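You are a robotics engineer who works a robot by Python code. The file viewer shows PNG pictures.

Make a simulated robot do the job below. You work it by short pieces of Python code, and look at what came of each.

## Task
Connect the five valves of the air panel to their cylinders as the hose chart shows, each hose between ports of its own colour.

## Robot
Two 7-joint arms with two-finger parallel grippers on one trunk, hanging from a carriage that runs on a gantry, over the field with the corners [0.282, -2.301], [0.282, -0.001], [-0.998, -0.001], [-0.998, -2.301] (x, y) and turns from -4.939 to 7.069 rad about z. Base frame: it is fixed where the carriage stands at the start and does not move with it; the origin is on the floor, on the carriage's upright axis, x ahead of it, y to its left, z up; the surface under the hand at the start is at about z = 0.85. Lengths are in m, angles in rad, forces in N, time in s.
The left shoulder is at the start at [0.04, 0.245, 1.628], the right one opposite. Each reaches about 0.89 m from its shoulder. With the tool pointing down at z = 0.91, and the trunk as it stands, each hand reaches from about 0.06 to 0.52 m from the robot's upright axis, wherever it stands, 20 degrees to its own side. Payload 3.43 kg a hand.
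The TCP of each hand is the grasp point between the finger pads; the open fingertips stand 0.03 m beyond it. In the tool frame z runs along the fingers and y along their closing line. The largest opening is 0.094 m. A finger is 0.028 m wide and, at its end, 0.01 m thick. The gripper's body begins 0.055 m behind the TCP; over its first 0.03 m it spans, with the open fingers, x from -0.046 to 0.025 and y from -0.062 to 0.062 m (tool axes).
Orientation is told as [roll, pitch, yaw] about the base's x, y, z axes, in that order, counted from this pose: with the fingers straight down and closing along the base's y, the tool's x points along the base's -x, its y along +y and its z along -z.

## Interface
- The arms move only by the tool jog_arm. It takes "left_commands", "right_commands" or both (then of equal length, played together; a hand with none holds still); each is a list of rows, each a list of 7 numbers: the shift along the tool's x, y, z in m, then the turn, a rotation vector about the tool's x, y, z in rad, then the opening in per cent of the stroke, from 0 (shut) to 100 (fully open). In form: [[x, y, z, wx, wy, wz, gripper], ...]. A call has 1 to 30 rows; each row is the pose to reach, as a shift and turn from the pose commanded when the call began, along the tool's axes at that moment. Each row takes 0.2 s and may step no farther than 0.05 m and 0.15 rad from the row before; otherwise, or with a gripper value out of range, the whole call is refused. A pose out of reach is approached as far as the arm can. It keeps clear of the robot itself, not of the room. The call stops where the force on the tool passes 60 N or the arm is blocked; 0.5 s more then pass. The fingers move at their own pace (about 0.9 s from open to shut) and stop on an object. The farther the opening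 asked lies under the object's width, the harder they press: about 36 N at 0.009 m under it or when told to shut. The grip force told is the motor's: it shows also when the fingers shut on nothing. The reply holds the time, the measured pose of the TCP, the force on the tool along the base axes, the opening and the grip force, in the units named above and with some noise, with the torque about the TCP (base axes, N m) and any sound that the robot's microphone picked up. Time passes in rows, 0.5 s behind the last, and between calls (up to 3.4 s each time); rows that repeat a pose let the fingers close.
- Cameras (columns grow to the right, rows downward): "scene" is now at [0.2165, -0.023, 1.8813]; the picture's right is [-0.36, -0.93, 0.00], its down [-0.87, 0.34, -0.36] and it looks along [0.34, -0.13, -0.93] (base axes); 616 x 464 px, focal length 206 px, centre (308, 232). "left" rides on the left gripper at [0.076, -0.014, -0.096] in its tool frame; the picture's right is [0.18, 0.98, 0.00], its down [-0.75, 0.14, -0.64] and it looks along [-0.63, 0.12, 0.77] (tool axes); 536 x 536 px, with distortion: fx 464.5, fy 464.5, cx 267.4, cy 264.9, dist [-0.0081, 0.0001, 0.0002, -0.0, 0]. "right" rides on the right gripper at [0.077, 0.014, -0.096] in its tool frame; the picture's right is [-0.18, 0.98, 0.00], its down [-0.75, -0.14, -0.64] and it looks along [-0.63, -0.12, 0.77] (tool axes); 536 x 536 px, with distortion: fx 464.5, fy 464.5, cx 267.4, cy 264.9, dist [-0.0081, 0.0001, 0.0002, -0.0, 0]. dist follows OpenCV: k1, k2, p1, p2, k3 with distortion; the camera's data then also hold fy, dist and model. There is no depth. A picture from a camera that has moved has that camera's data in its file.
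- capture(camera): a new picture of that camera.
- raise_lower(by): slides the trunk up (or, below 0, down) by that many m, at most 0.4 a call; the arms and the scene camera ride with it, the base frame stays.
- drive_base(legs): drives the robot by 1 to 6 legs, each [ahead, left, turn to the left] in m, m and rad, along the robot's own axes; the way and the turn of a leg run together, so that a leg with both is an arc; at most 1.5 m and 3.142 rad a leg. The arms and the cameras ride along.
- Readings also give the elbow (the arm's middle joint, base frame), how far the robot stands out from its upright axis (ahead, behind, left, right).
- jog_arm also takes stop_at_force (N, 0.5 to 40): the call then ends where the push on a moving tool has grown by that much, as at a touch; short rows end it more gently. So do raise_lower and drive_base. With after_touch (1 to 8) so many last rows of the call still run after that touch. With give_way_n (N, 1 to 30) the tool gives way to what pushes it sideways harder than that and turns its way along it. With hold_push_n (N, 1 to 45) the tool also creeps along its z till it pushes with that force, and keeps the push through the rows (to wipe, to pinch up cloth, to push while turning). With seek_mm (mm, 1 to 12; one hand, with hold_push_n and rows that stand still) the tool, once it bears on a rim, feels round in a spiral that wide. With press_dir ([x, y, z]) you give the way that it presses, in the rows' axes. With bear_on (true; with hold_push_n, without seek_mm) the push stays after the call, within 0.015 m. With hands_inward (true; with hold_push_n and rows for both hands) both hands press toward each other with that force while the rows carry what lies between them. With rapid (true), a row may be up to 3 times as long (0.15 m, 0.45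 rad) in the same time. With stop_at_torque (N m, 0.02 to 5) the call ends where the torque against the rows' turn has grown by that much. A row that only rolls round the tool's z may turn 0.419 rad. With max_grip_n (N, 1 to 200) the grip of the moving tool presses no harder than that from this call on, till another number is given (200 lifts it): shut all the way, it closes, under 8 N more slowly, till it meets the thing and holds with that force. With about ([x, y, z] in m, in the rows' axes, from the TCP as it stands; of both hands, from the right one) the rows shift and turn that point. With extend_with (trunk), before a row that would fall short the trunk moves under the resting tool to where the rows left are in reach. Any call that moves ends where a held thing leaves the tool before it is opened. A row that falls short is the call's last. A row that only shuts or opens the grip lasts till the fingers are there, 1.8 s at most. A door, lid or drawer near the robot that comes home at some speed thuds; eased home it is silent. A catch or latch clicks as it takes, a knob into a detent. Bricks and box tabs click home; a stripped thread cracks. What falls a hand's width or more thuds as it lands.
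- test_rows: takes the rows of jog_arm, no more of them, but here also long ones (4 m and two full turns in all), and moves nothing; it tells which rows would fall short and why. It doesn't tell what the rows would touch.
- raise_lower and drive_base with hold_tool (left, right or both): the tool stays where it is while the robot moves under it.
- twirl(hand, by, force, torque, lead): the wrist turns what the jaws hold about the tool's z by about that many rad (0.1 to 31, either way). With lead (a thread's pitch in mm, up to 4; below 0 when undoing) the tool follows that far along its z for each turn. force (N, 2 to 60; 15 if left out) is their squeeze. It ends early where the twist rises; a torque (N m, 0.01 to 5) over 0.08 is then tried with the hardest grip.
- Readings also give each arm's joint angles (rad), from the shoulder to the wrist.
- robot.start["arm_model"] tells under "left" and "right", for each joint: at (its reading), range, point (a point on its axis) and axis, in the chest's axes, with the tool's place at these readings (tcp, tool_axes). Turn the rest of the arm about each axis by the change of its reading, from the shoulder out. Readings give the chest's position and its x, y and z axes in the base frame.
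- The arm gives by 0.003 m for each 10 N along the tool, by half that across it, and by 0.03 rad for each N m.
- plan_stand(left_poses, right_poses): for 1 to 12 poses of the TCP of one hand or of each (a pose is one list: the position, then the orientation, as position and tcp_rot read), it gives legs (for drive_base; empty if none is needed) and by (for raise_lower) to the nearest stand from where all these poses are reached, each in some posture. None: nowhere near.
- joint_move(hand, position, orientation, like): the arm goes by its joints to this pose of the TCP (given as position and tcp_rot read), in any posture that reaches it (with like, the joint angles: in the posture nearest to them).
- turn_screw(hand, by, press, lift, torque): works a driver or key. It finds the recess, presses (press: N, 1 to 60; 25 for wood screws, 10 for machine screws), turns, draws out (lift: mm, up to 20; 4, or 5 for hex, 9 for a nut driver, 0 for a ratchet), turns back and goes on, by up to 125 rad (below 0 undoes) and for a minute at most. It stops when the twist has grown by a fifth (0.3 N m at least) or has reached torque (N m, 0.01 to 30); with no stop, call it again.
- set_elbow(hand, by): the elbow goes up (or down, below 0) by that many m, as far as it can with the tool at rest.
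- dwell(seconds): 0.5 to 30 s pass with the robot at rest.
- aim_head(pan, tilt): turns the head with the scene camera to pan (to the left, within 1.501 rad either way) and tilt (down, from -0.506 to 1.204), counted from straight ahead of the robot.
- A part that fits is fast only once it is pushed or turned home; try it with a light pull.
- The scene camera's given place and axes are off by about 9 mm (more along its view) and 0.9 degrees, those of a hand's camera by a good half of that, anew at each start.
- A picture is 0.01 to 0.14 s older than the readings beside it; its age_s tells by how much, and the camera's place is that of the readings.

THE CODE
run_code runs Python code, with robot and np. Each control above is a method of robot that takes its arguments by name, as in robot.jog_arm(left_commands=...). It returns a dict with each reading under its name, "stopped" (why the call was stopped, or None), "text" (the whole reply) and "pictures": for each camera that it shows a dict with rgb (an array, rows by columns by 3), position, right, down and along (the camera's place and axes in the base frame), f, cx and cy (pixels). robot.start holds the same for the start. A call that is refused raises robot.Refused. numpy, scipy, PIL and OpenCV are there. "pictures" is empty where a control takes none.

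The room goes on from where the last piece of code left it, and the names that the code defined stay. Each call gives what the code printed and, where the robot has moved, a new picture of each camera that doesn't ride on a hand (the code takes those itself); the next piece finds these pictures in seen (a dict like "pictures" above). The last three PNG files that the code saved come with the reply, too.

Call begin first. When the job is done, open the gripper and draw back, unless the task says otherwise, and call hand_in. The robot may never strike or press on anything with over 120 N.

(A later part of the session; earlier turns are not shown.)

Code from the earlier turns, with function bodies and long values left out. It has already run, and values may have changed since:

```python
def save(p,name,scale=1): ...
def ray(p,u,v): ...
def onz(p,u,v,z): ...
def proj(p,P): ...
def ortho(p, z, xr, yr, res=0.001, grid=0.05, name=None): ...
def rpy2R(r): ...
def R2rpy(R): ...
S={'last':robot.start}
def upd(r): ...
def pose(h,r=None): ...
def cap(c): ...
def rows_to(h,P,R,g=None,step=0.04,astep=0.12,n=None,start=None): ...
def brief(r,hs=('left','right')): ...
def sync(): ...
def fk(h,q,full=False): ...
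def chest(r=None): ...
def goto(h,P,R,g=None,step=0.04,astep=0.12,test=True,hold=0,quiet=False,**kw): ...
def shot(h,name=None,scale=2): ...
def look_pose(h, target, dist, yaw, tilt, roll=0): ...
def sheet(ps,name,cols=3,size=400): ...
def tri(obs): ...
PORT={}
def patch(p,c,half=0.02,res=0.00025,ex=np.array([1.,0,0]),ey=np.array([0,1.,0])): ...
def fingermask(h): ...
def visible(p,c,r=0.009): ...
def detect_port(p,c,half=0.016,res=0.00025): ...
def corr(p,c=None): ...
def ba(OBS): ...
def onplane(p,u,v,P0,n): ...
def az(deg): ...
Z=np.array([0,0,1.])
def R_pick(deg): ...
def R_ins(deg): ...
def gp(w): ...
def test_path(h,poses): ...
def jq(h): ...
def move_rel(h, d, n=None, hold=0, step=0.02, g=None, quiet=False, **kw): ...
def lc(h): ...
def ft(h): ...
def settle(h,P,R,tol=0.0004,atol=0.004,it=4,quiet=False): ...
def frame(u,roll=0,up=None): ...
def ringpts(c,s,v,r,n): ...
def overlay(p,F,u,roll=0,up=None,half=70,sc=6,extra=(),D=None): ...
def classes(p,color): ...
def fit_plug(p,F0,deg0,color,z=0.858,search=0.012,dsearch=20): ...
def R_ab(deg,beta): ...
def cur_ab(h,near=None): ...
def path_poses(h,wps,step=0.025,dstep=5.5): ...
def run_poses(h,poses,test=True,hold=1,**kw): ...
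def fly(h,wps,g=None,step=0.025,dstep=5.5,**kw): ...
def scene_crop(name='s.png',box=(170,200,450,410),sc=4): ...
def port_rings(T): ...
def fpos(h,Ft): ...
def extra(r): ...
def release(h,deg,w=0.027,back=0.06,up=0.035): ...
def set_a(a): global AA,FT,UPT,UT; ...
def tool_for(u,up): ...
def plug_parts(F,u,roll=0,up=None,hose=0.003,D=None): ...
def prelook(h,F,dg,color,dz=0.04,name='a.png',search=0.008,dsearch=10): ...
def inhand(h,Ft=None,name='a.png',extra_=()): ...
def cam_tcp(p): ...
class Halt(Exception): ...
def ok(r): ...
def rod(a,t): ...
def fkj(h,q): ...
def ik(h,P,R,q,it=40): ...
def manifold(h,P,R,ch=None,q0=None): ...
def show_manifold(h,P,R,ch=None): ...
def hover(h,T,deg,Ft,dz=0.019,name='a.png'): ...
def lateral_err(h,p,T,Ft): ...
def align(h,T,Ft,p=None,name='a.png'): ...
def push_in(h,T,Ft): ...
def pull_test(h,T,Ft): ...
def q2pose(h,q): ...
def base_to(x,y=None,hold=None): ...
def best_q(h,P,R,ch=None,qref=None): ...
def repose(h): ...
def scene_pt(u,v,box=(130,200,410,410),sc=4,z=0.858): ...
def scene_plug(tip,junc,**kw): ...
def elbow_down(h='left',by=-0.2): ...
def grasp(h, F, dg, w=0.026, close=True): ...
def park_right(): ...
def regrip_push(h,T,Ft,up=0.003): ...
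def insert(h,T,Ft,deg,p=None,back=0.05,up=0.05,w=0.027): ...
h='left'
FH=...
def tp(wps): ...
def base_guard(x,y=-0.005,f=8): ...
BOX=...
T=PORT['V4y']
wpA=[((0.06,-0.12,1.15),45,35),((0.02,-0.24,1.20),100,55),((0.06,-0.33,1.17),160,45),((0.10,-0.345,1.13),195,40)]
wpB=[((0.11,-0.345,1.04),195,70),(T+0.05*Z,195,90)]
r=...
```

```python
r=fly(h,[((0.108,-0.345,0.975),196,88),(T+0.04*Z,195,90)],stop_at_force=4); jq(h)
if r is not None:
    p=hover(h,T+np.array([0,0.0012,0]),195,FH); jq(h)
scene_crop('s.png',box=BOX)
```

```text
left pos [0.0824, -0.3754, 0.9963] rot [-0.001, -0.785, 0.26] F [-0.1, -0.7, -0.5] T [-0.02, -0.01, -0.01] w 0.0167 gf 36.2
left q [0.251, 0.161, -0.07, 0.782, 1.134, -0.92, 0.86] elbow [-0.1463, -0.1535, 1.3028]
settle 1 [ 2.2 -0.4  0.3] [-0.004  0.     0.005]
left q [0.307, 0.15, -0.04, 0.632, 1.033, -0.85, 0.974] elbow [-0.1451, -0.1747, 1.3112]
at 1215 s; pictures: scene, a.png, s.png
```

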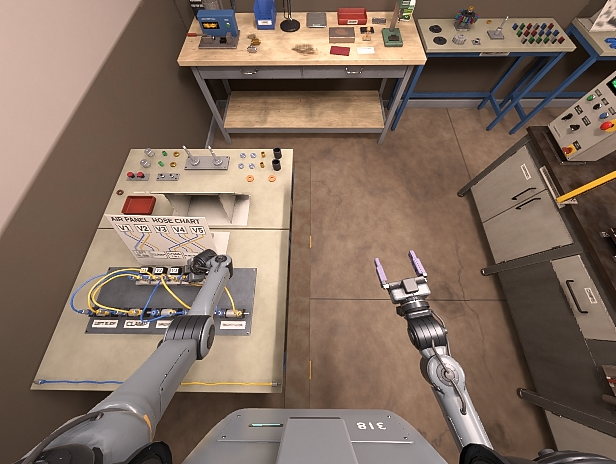

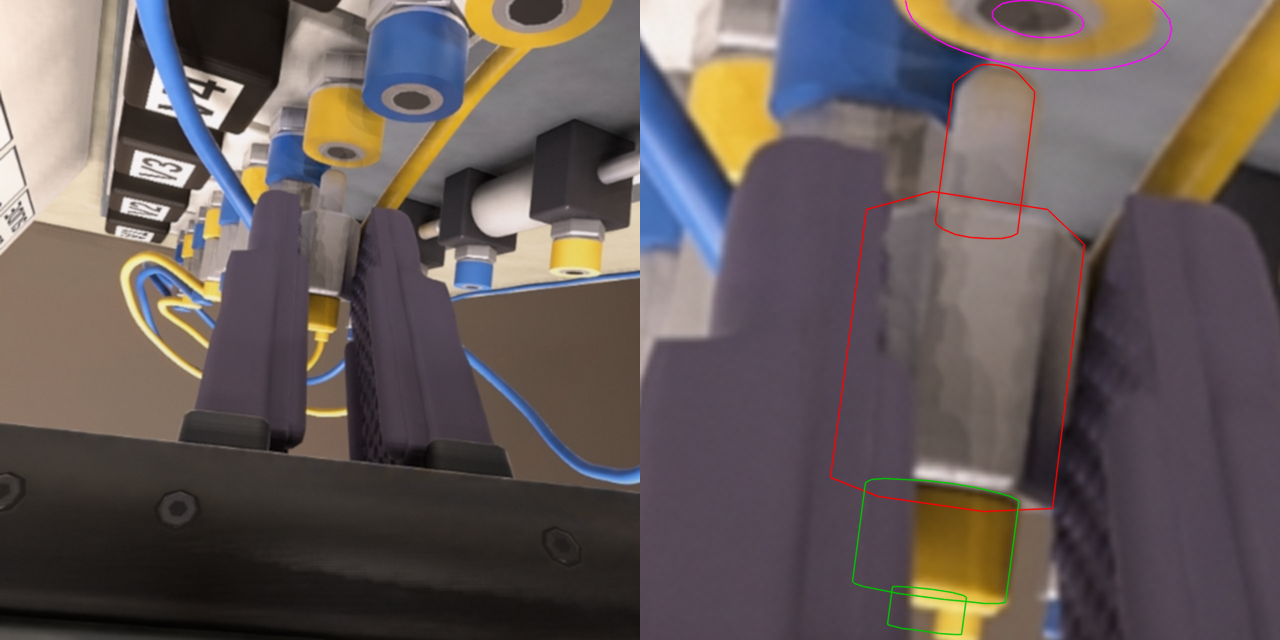

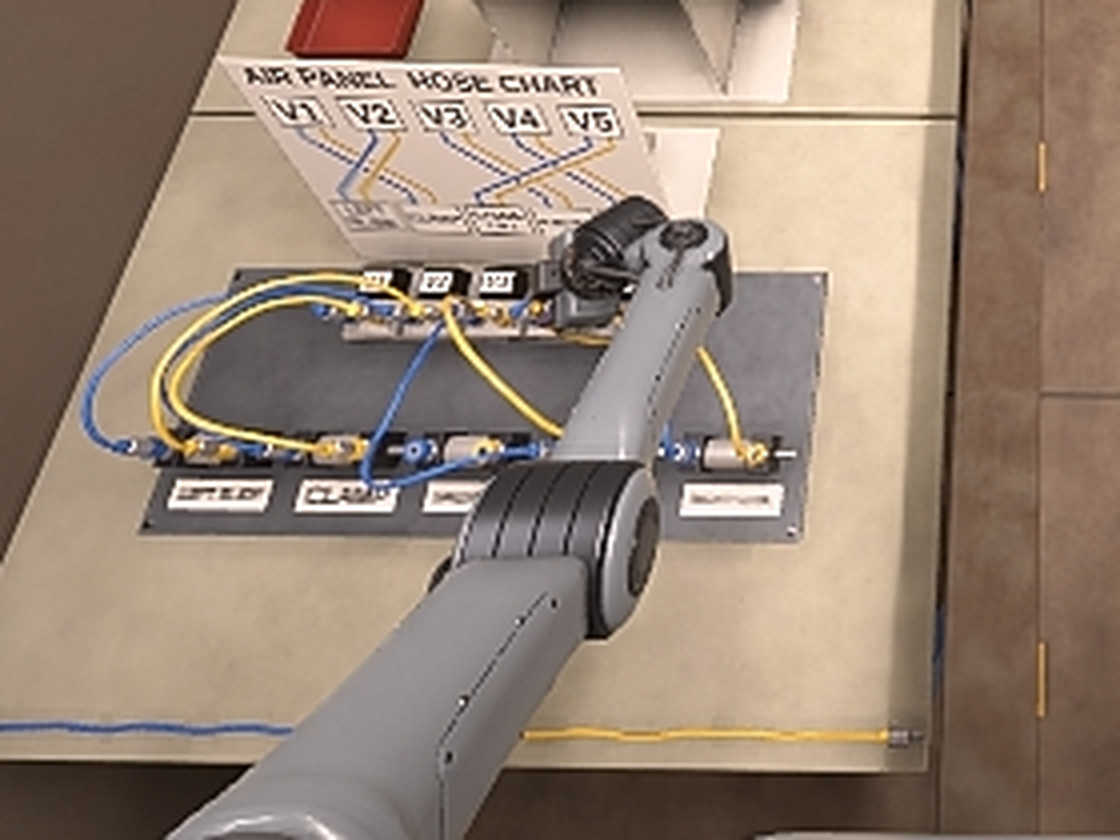

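```python
ok(move_rel(h,[0,0,0.025],step=0.008))
r=upd(robot.raise_lower(by=-0.05,hold_tool='left')); print(r['stopped']); jq(h); print(fpos(h,FH)-T)
p=hover(h,T+np.array([0,0.0012,0]),195,FH); jq(h)
```

```text
left pos [0.0859, -0.3757, 0.9978] rot [-0.003, -0.784, 0.27] F [-0.2, -0.3, -0.2] T [-0.02, 0.03, 0.0] w 0.0167 gf 36.0
None
left q [0.211, 0.201, -0.115, 0.993, 1.361, -1.037, 0.614] elbow [-0.1341, -0.1447, 1.2539]
[ 4.32371585e-05 -4.08504782e-04  4.47466593e-02]
settle 1 [-0.4  0.2  0.9] [-0.004  0.003  0.005]
left q [0.223, 0.176, -0.082, 0.904, 1.251, -0.979, 0.73] elbow [-0.1381, -0.1445, 1.253]
at 1220 s; pictures: scene, a.png
```

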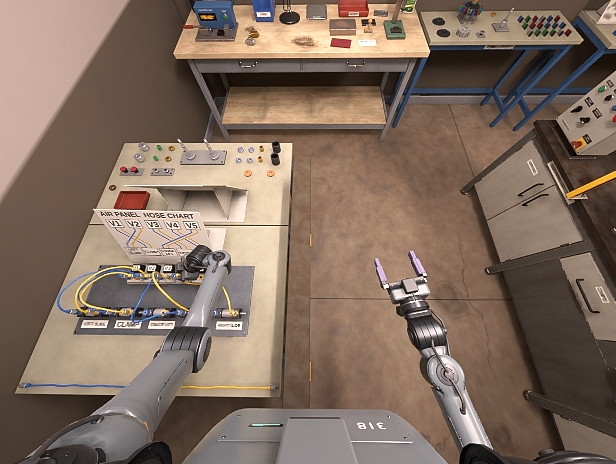

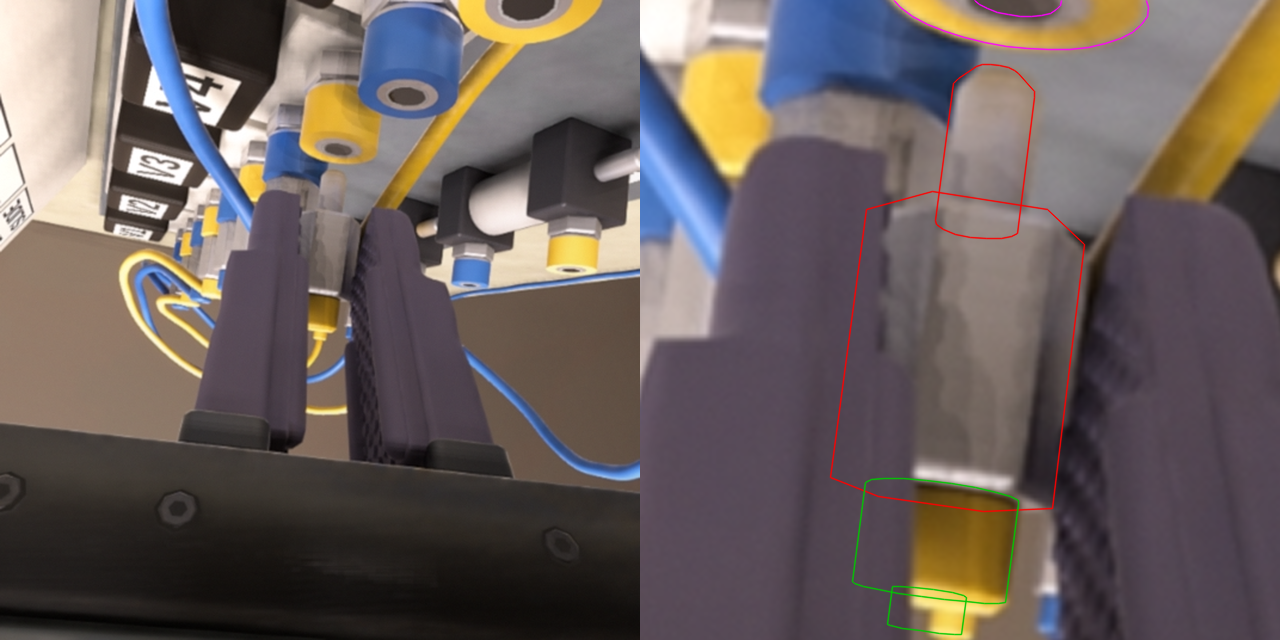

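```python
insert(h,T+np.array([0,0.0012,0]),FH,195,p,back=0.04,up=0.055)
scene_crop('s.png',box=BOX)
```

```text
lat vis 0.6 (score 55, px off [-0.8  1.1]) pic 0.8 tcp -0.3 | depth pic -0.7 tcp -0.4 | z 19.8
first stop [-1.  -0.2  6.4] [0.0, -0.5, -0.7]
   [-1.  -0.2  6.5] [-2.2, 0.3, 3.0] [0.05, -0.03, 0.03]
   [-1.1 -0.3  6.4] [-1.9, 1.5, 7.2] [0.1, -0.05, 0.04]
   [ 0.4 -0.5  4.8] [-3.0, 2.8, 11.3] [0.18, -0.21, 0.09]
   [0.6 0.5 4.3] [-2.9, 3.5, 13.0] [0.21, -0.19, 0.03]
   [ 1.1 -0.1  5.5] [-2.7, 5.4, 16.7] [0.31, -0.29, 0.14]
   [ 1.7 -0.3  3.6] [-2.5, 5.0, 17.7] [0.29, -0.39, 0.15]
   [0.7 1.3 2.5] [-3.1, 5.9, 19.4] [0.31, -0.4, 0.14]
   [ 2.4 -0.   1.6] [-2.8, 5.1, 20.3] [0.33, -0.44, 0.15]
  > heard: snap
   [ 2.5  0.9 -0.1] [-3.0, 3.7, 16.3] [0.29, -0.4, 0.13]
snap True
pull -4.8 [ 1.9  1.  -0. ]
eased [2.4, -1.2, -0.9]
held True
left pos [0.0453, -0.3875, 1.0074] rot [-0.004, -0.781, 0.266] F [-0.2, -0.3, -0.2] T [-0.02, 0.03, 0.0] w 0.0266 gf 0.0
at 1237 s; pictures: scene, a.png, b.png, s.png
```

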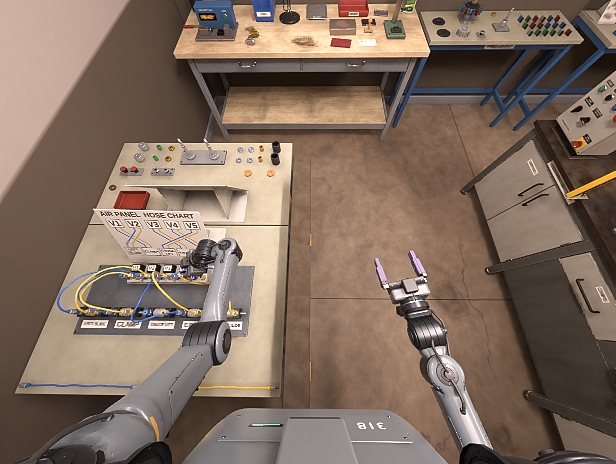

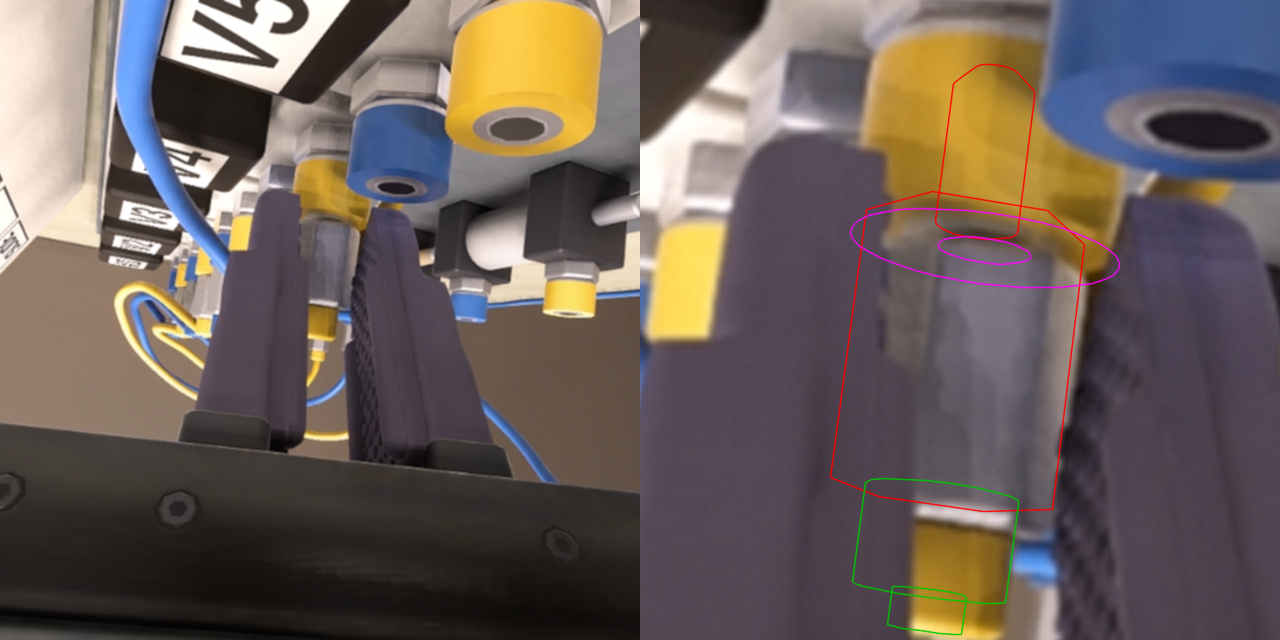

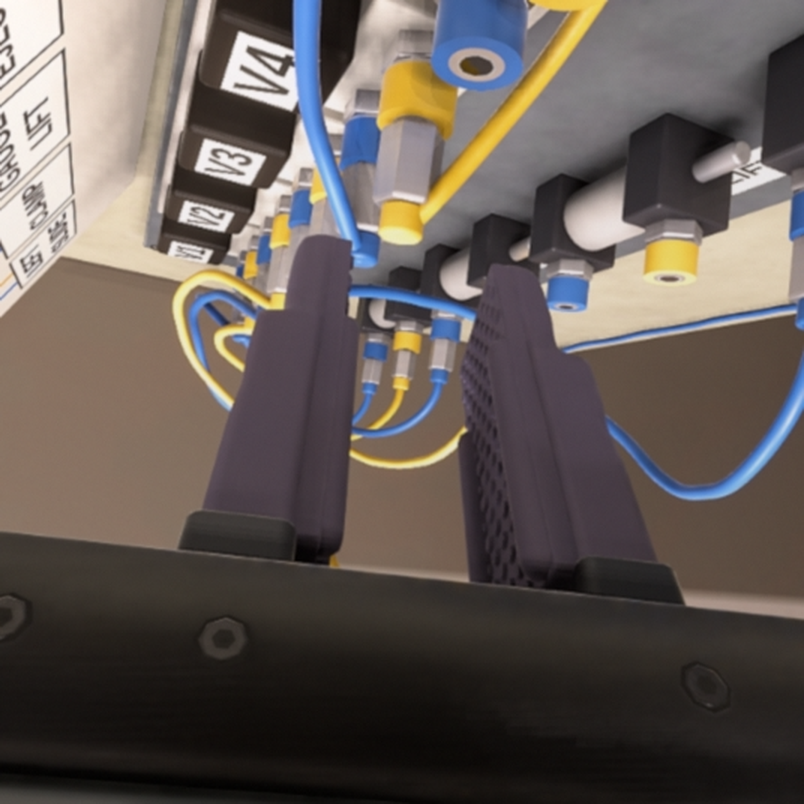

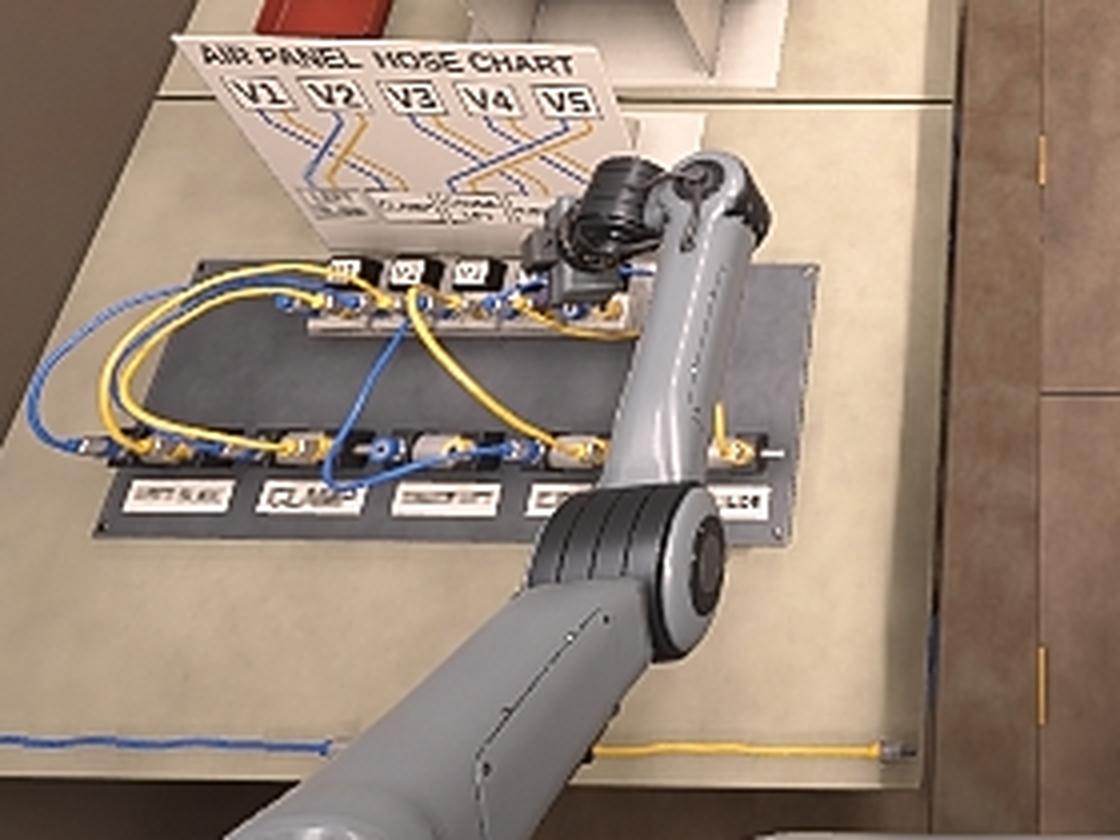

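```python
r=ok(upd(robot.raise_lower(by=0.05))); jq(h); print(fpos(h,FH))
opts=[[((0.03,-0.36,1.10),175,75),((-0.01,-0.30,1.14),130,70),((-0.03,-0.16,1.11),100,70),((0.0,-0.08,1.06),110,50)],
      [((0.03,-0.36,1.10),165,80),((-0.01,-0.32,1.14),115,75),((-0.03,-0.16,1.11),100,70),((0.0,-0.08,1.06),110,50)]]
for o in opts: tp(o)
r=fly(h,opts[0],g=40); jq(h)
scene_crop('s.png',box=BOX)
```

```text
left q [0.262, 0.01, 0.108, 1.037, 1.447, -0.773, 0.389] elbow [-0.1925, -0.159, 1.3055]
[ 0.06862839 -0.3793268   1.03012515]
25 left hand would fall short: row 14 (row 14: the arm would meet the robot's body; short by 0.009 m and 0.087 rad; another posture of the arm reaches the last pose; with extend_with the robot looks for a place from which the rows are in reach)
28 every row is in reach
TEST: left hand would fall short: row 14 (row 14: the arm would meet the robot's body; short by 0.009 m and 0.087 rad; another posture of the arm reaches the last pose; with extend_with the robot looks for a place from which the rows are in reach) 25
left q [0.262, 0.01, 0.108, 1.037, 1.447, -0.773, 0.389] elbow [-0.1925, -0.159, 1.3055]
at 1238 s; pictures: scene, s.png
```

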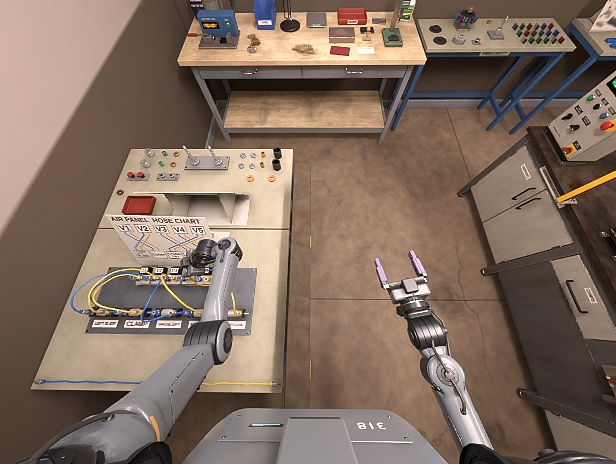

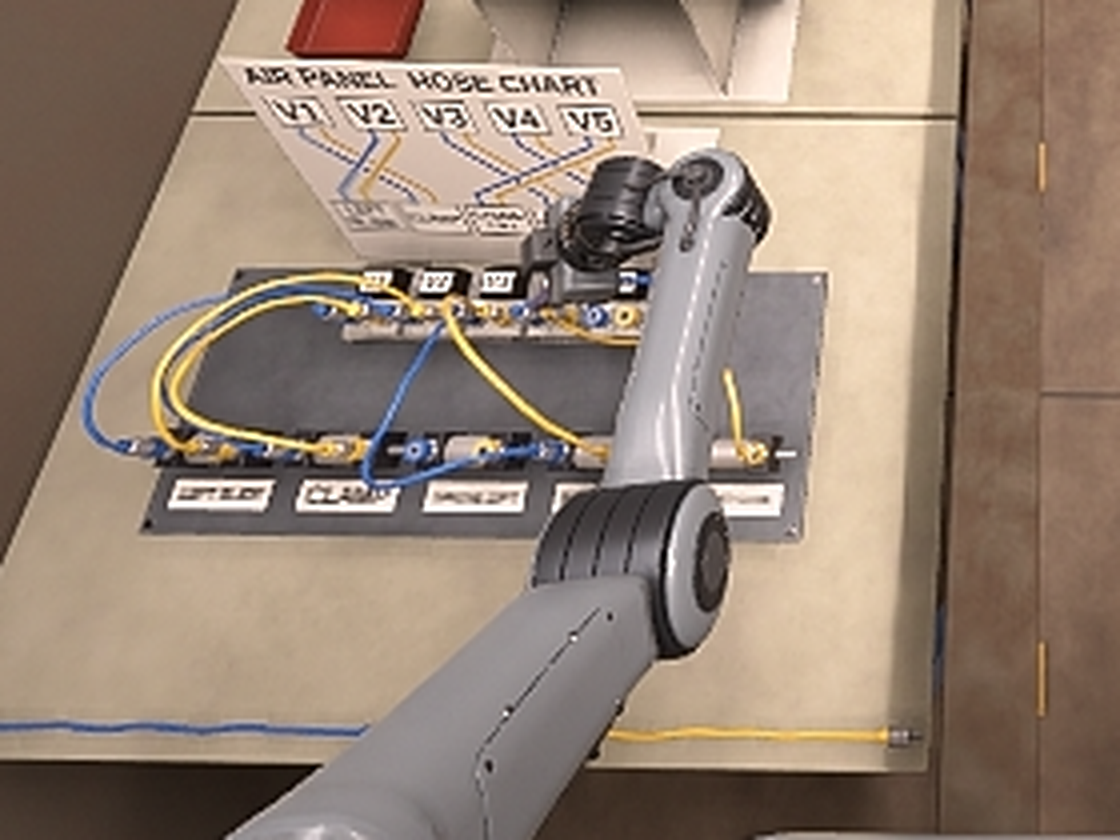

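```python
r=fly(h,opts[1],g=40); jq(h)
if r is not None:
    r=fly(h,[((-0.20,-0.05,1.03),130,40)]); elbow_down()
if r is not None:
    base_to(0.02,-0.005); print(fpos(h,FH))
    r=fly(h,[((0.24,0.04,0.95),165,15)],g=65); jq(h)
if r is not None:
    F,dg=prelook(h,(0.229,0.043),180,'b',search=0.012)
```

```text
time_s: 1241.0
left_position: [-0.0114, -0.317, 1.1635]
left_tcp_rot: [0.001, -0.546, -0.918]
left_contact_force: [-0.3, -0.2, -0.1]
left_torque: [0.0, -0.01, 0.01]
left_grip_width: 0.038
left_grasp_force: 0.1
left_joint angles: [-0.419, -0.222, 0.459, 2.178, 0.182, -1.161, -0.049]
left_elbow: [-0.2614, 0.0679, 1.3065]
left hand out of reach, approached as far as the arm can: row 14 (row 14: the arm would meet the robot's body; short by 0.003 m and 0.052 rad)
right_position: [-0.697, -0.3658, 1.2549]
right_tcp_rot: [-0.625, -1.278, -0.775]
right_contact_force: [-0.3, 0.0, -0.6]
right_torque: [0.03, -0.03, 0.03]
right_grip_width: 0.0941
right_grasp_force: 0.1
right_joint angles: [-0.803, 0.284, -0.009, 2.265, 0.026, -0.115, 0.024]
right_elbow: [-0.7875, 0.168, 1.3757]
left joints allow a turn about the tool's z of: [5.236, 0.0]
trunk travel left (down, up): [-0.777, 0.004]
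robot x, y, heading: [-0.4436, -0.0047, -1.562]
stands out: [0.402, 0.247, 0.471, 0.406]
chest position: [-0.4445, -0.0032, 1.6237]
chest axes: [[0.0089, -1.0, 0.0], [1.0, 0.0089, 0.0001], [-0.0001, 0.0, 1.0]]
head pan, tilt: [0.0, 1.201]
stops so far: 3, the hardest at 68 N
left q [-0.419, -0.222, 0.459, 2.178, 0.182, -1.161, -0.049] elbow [-0.2614, 0.0679, 1.3065]
at 1241 s; pictures: scene
```

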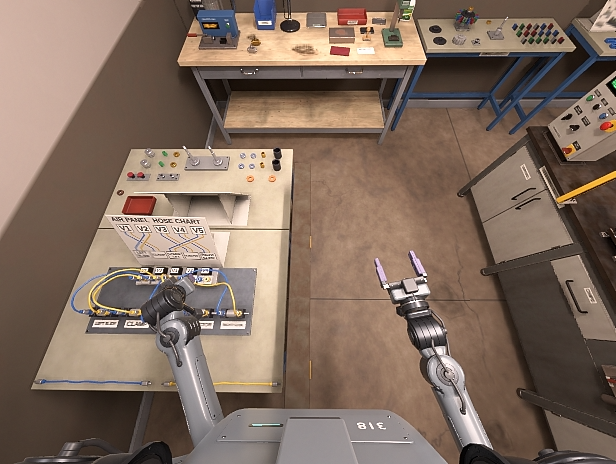

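```python
elbow_down(by=0.04)
wp=[((-0.03,-0.16,1.12),100,70),((-0.05,-0.07,1.06),110,50),((-0.20,-0.05,1.03),130,40)]
tp(wp)
```

```text
left q [-0.62, 0.312, 0.283, 2.18, -0.197, -1.161, 0.88] elbow [-0.0873, 0.1186, 1.3439]
19 every row is in reach
at 1242 s; pictures: scene
```

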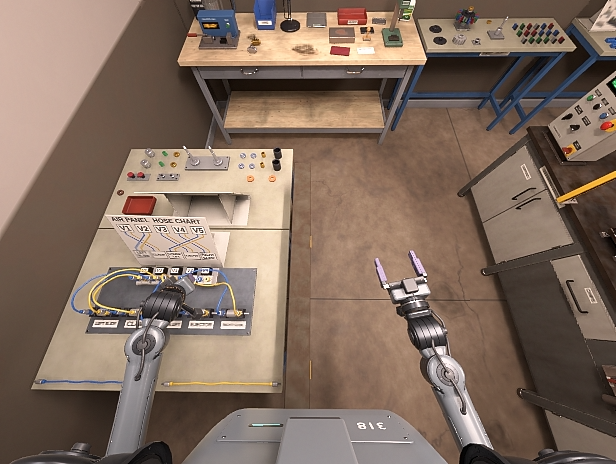

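```python
r=fly(h,wp,g=40); elbow_down()
el=S['last']['left_elbow'][0]-S['last']['robot x, y, heading'][0]; print('elbow out',el)
if r is not None and el<0.47:
    base_to(0.02,-0.005); print(fpos(h,FH))
    r=fly(h,[((0.24,0.04,0.95),165,15)],g=65); jq(h)
    if r is not None:
        F,dg=prelook(h,(0.229,0.043),180,'b',search=0.012)
```

```text
left pos [-0.1959, -0.0541, 1.069] rot [-0.005, 0.093, -0.876] F [0.3, 0.4, -0.2] T [0.02, 0.01, 0.01] w 0.038 gf 0.0
left q [-1.061, -0.122, 0.202, 2.218, -0.468, -1.201, 0.911] elbow [-0.2341, 0.2393, 1.4303]
elbow out 0.20959999999999998
base [0.0133, -0.0038, -1.559] None
[ 0.25775903 -0.0512169   1.03239683]
left pos [0.261, 0.0344, 0.9806] rot [0.002, 0.526, -0.263] F [0.0, -0.6, -0.3] T [0.03, -0.03, 0.0] w 0.061 gf 0.0
left q [-0.799, 0.895, -0.552, 1.758, -0.478, -0.229, 2.531] elbow [0.5123, 0.1028, 1.4458]
left pos [0.259, 0.0447, 0.9221] rot [-0.001, 0.786, -0.003] F [-0.1, 0.4, 0.5] T [-0.01, 0.03, 0.03] w 0.061 gf 0.1
fit [0.2283 0.0435 0.858 ] 179.8 -8.6
left q [-0.649, 0.716, -0.572, 1.283, -0.588, 0.278, 2.503] elbow [0.4699, 0.1015, 1.3979]
at 1256 s; pictures: scene, a.png
```

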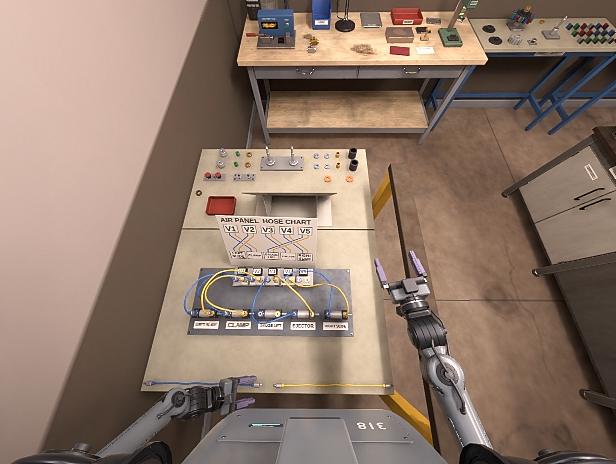

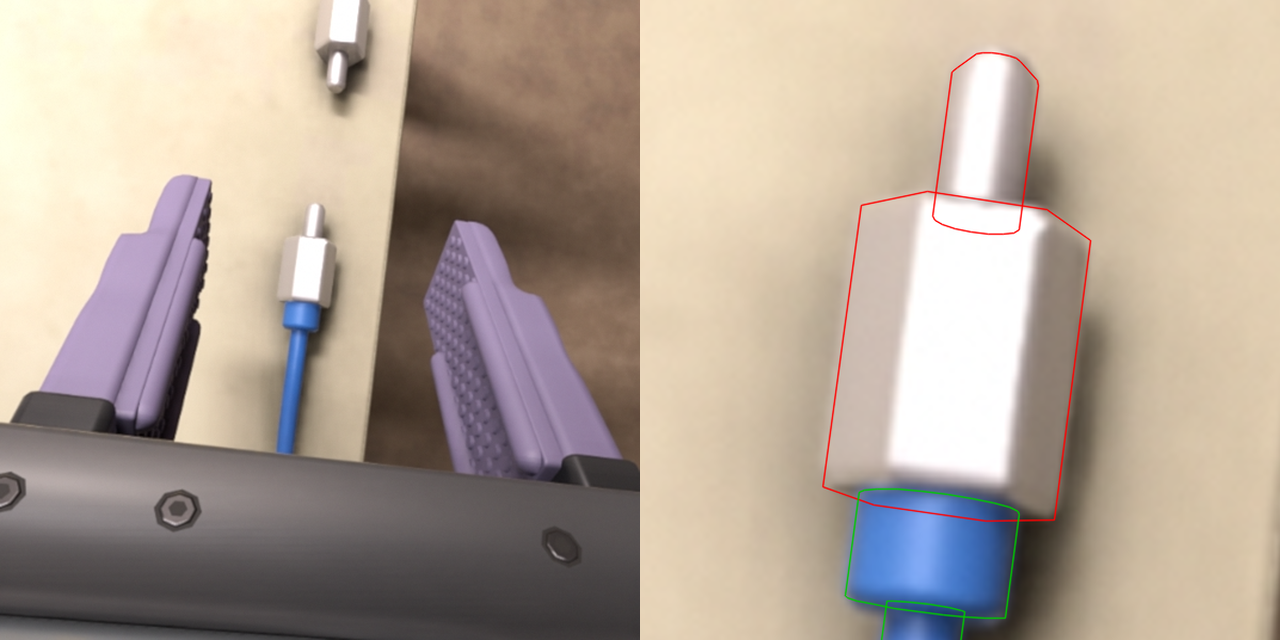

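```python
r=grasp(h,F,dg,0.026)
if r is not None:
    r=fly(h,[((F[0],F[1],0.895),dg,0),((0.20,-0.06,0.96),170,30)]); jq(h)
    base_to(-0.25,-0.005)
    r=fly(h,[((0.06,-0.07,1.10),150,45)]); jq(h)
    inhand(h,FH,'a.png')
    BOX=(80,200,360,410)
    scene_crop('s.png',box=BOX)
```

```text
lc [0.2446 0.0433 0.8519] err [-1.4  0.5  0.7] None
left pos [0.2568, 0.043, 0.8824] rot [0.002, 0.787, -0.002] F [-0.2, 0.9, 0.2] T [0.02, -0.01, 0.01] w 0.0166 gf 36.4
left pos [0.2129, -0.0623, 0.9954] rot [-0.005, 0.261, -0.171] F [-0.9, -0.5, 0.1] T [0.02, 0.03, -0.03] w 0.0166 gf 35.8
left q [-0.663, 0.761, -0.572, 1.936, -0.431, -0.745, 2.644] elbow [0.4826, 0.0982, 1.4058]
base [-0.2458, -0.0032, -1.565] None
left pos [0.063, -0.0725, 1.137] rot [-0.002, -0.002, -0.528] F [0.6, -0.2, 0.4] T [0.05, 0.01, -0.02] w 0.0166 gf 36.6
left q [-0.949, 1.372, -0.37, 2.426, -0.407, -0.934, 2.749] elbow [0.3287, 0.0075, 1.5534]
at 1267 s; pictures: scene, a.png, s.png
```

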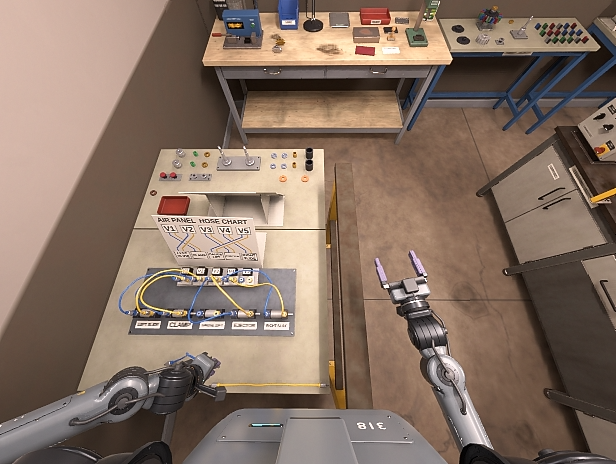

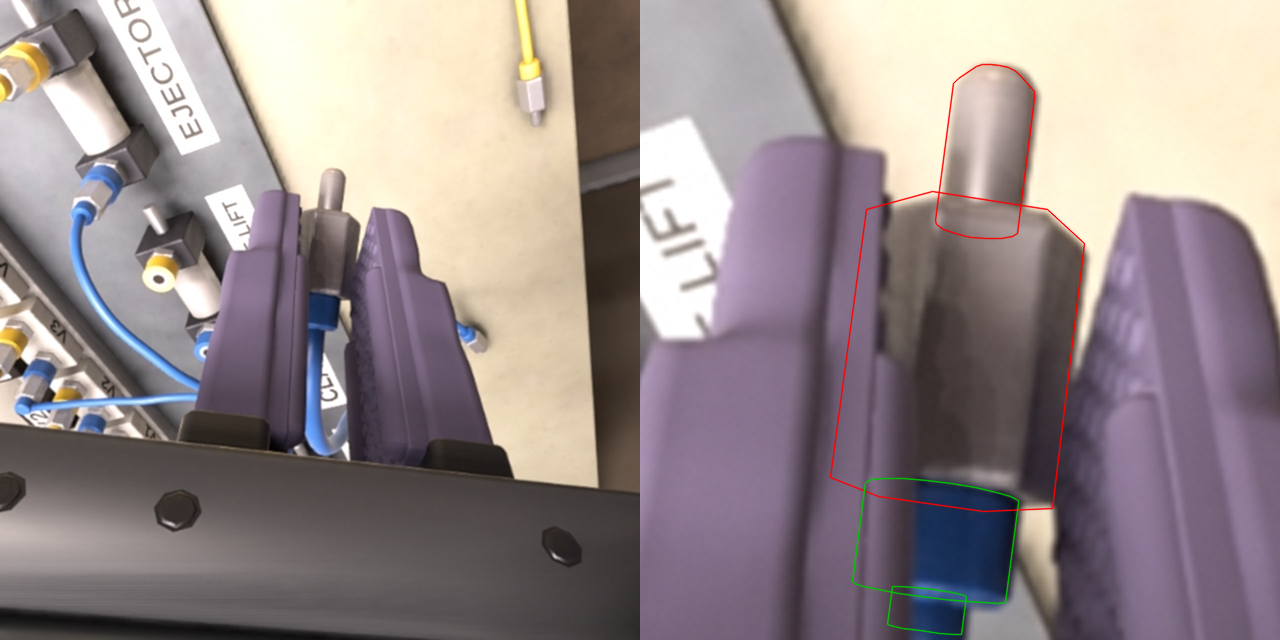

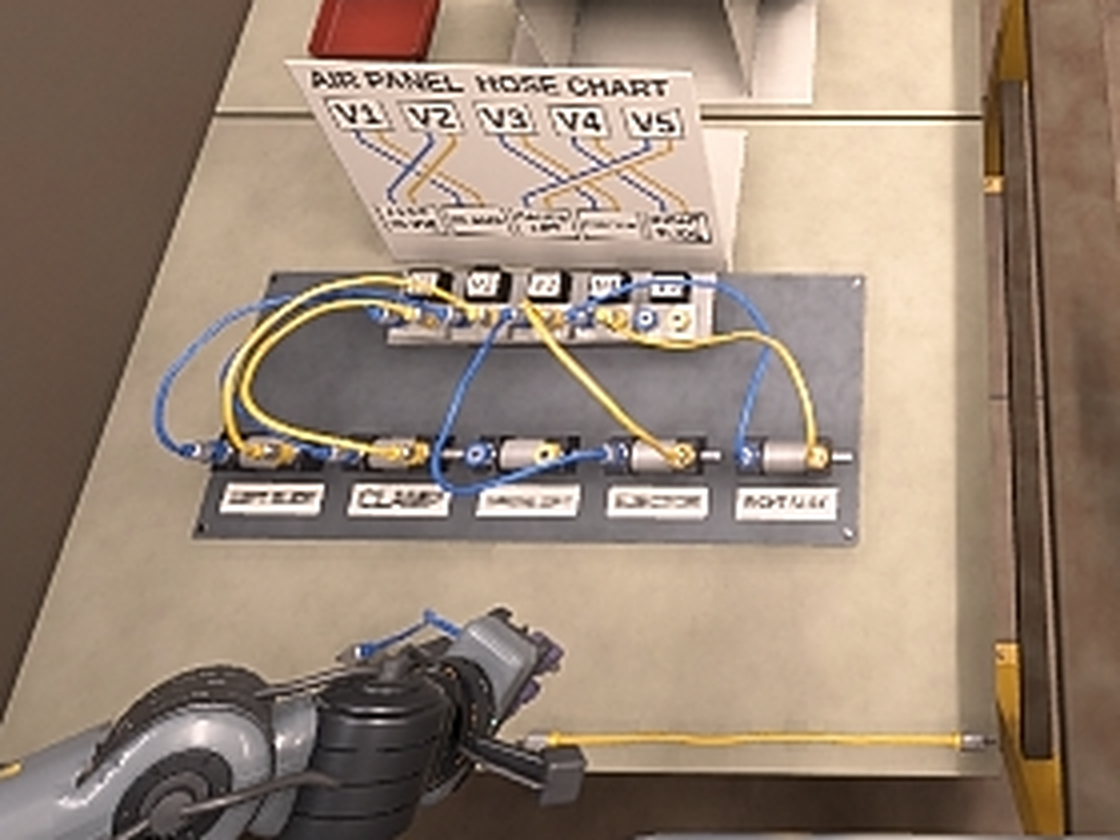

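```python
T=PORT['C3b']
r=fly(h,[((0.07,-0.08,1.02),130,60)]); elbow_down()
base_to(-0.10,-0.005)
r=fly(h,[((0.225,-0.11,0.96),105,85),((0.233,-0.15,0.946),97,90)],step=0.015); jq(h)
BOX=(120,200,400,410)
shot(h,'b.png',1.4); scene_crop('s.png',box=BOX)
```

```text
left pos [0.0665, -0.0737, 1.0572] rot [0.002, -0.259, -0.87] F [1.2, 0.3, -1.1] T [0.02, 0.01, 0.0] w 0.0166 gf 36.1
left q [-1.129, -0.112, 0.136, 2.166, 0.084, -0.812, 0.48] elbow [-0.0377, 0.2502, 1.4523]
base [-0.1014, -0.0022, -1.569] None
left pos [0.2299, -0.1252, 0.9741] rot [-0.003, -0.781, -1.442] F [-0.6, 0.6, -0.8] T [0.0, -0.05, -0.02] w 0.0166 gf 35.5
left q [-0.963, 0.131, 0.054, 1.648, 0.051, 0.082, 0.229] elbow [0.187, 0.2124, 1.4033]
at 1276 s; pictures: scene, b.png, s.png
```

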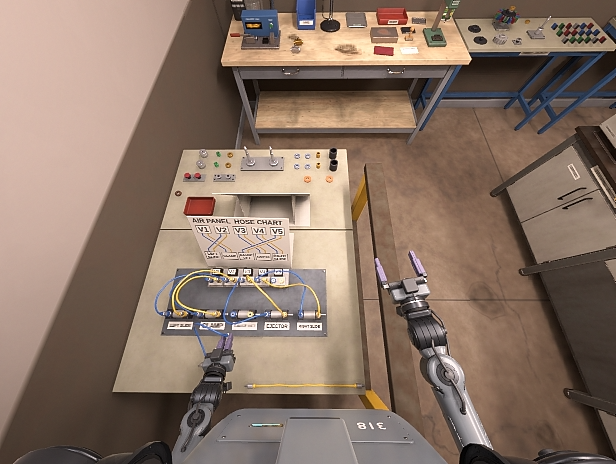

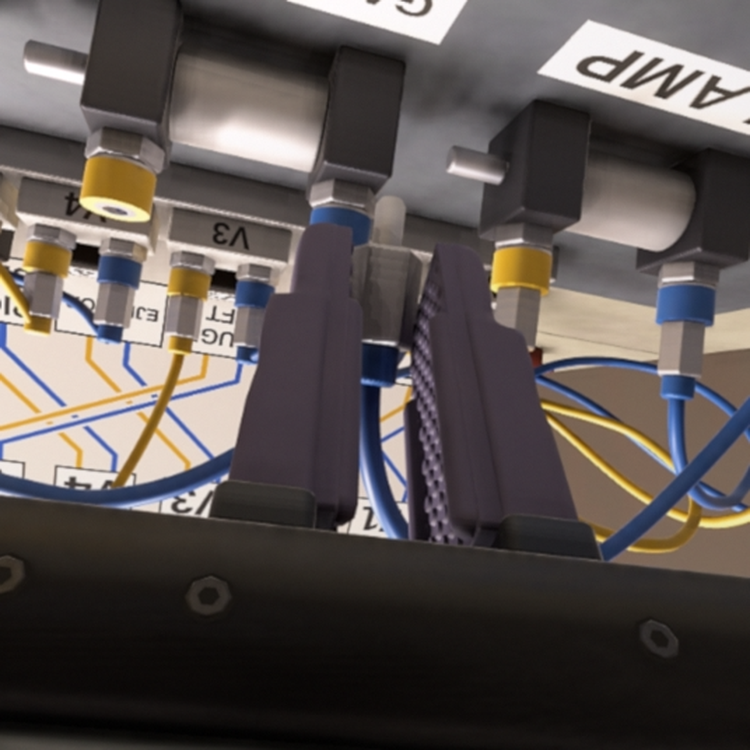

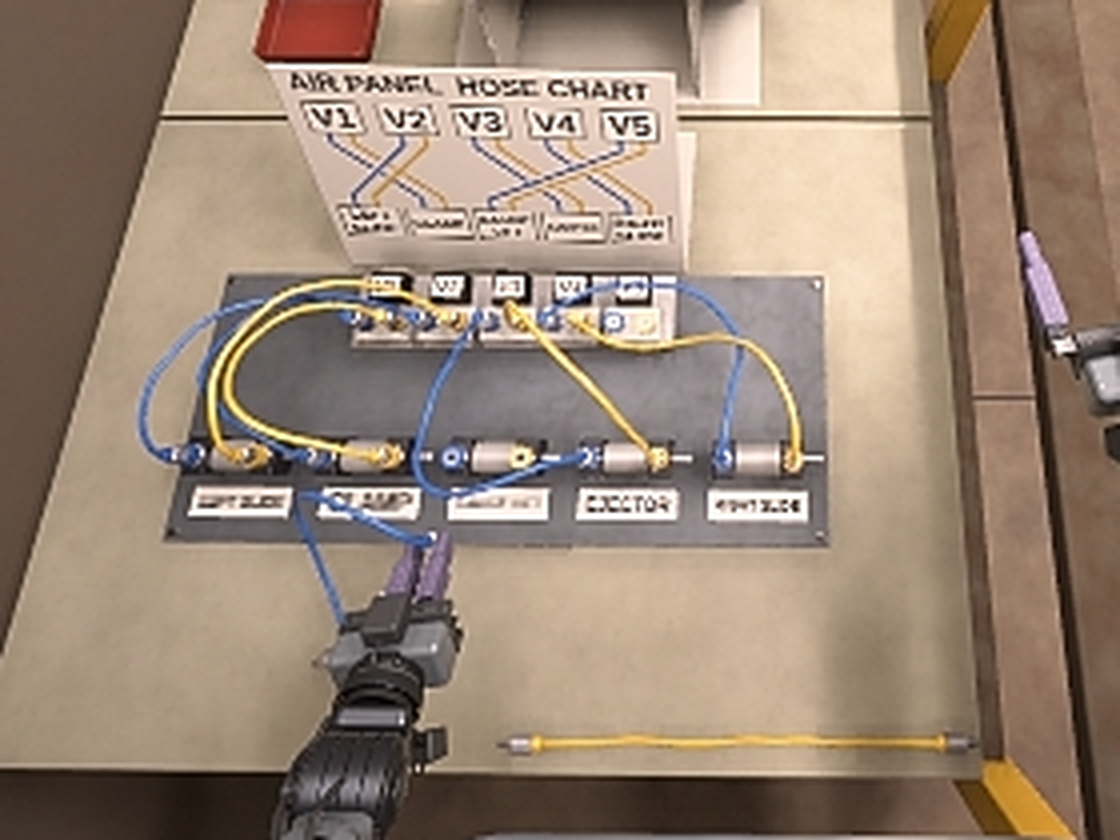

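```python
r=fly(h,[((T[0],T[1],0.946),97,90)],step=0.008,stop_at_force=4); jq(h)
if r is not None:
    p=hover(h,T,97,FH); print(S['last']['left_contact_force'])
    scene_crop('s.png',box=BOX)
```

```text
left pos [0.2317, -0.2035, 0.9751] rot [0.003, -0.79, -1.451] F [-1.0, 0.0, -0.6] T [-0.02, 0.07, 0.03] w 0.0166 gf 36.1
left q [-0.822, 0.147, 0.049, 1.658, 0.038, -0.065, 0.225] elbow [0.1946, 0.1812, 1.3707]
settle 0 [ 0.6  0.1 -0.1] [-0.004 -0.003 -0.001]
[0.3, -0.5, -0.4]
at 1280 s; pictures: scene, a.png, s.png
```

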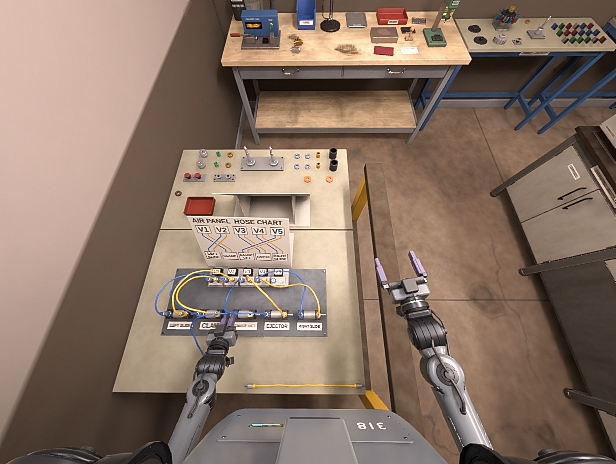

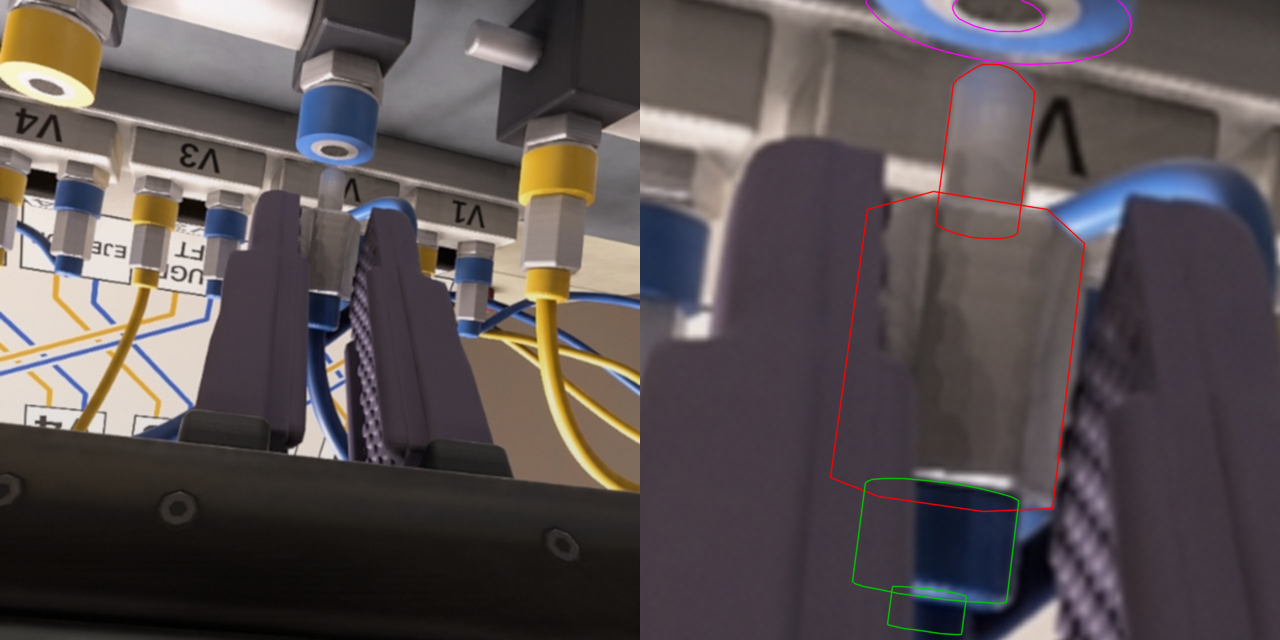

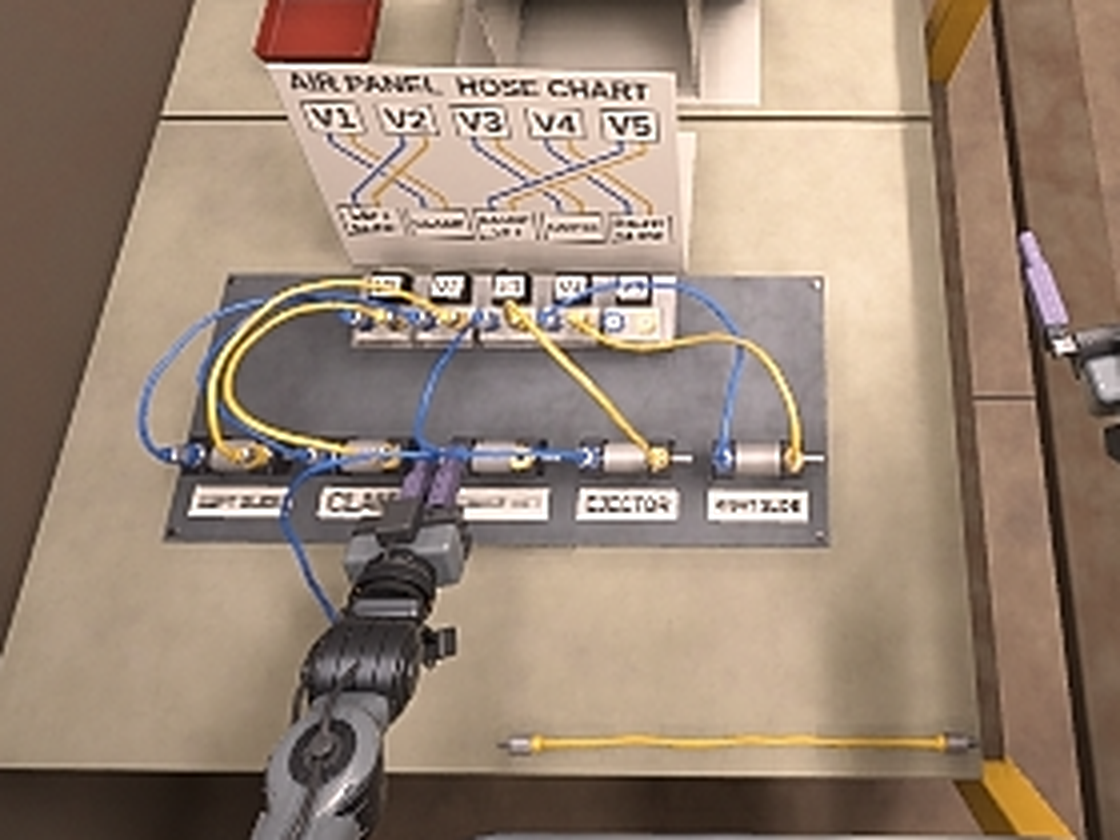

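```python
insert(h,T,FH,97,p,back=0.06,up=0.04)
scene_crop('s.png',box=BOX)
```

```text
lat vis -0.3 (score 84, px off [ 0.7 -1.8]) pic -0.5 tcp -0.7 | depth pic -0.1 tcp 0.2 | z 19.0
first stop [0.3 0.9 6.5] [0.8, 0.2, -0.4]
   [0.3 0.9 6.5] [0.2, -0.7, 2.3] [-0.1, 0.01, 0.02]
   [0.3 1.  6.1] [-1.4, 1.8, 8.0] [-0.13, 0.06, 0.02]
   [-0.1  1.1  5.9] [-1.5, 2.1, 10.6] [-0.17, 0.0, -0.03]
   [-0.6 -0.5  5.2] [-2.5, 2.4, 13.4] [-0.23, 0.07, -0.01]
   [-0.5 -0.9  4.9] [-1.7, 2.4, 13.9] [-0.24, 0.0, 0.0]
   [ 1.  -0.2  2.8] [-1.3, 2.7, 12.3] [-0.3, 0.01, -0.03]
  > heard: snap
   [ 0.2 -0.3  1.5] [-0.8, 1.5, 13.1] [-0.24, 0.01, -0.03]
   [ 0.1 -0.3  1. ] [-1.5, 2.9, 15.9] [-0.27, 0.08, -0.01]
   [ 0.2 -0.2  1.1] [-2.3, 3.5, 19.7] [-0.29, 0.09, -0.09]
snap True
pull -5.4 [0.1 0.  1.1]
eased [0.4, -2.5, -2.7]
held True
left pos [0.224, -0.1422, 0.9946] rot [0.003, -0.784, -1.454] F [-0.4, -0.1, 0.4] T [0.01, 0.02, 0.01] w 0.027 gf 0.1
at 1298 s; pictures: scene, a.png, b.png, s.png
```

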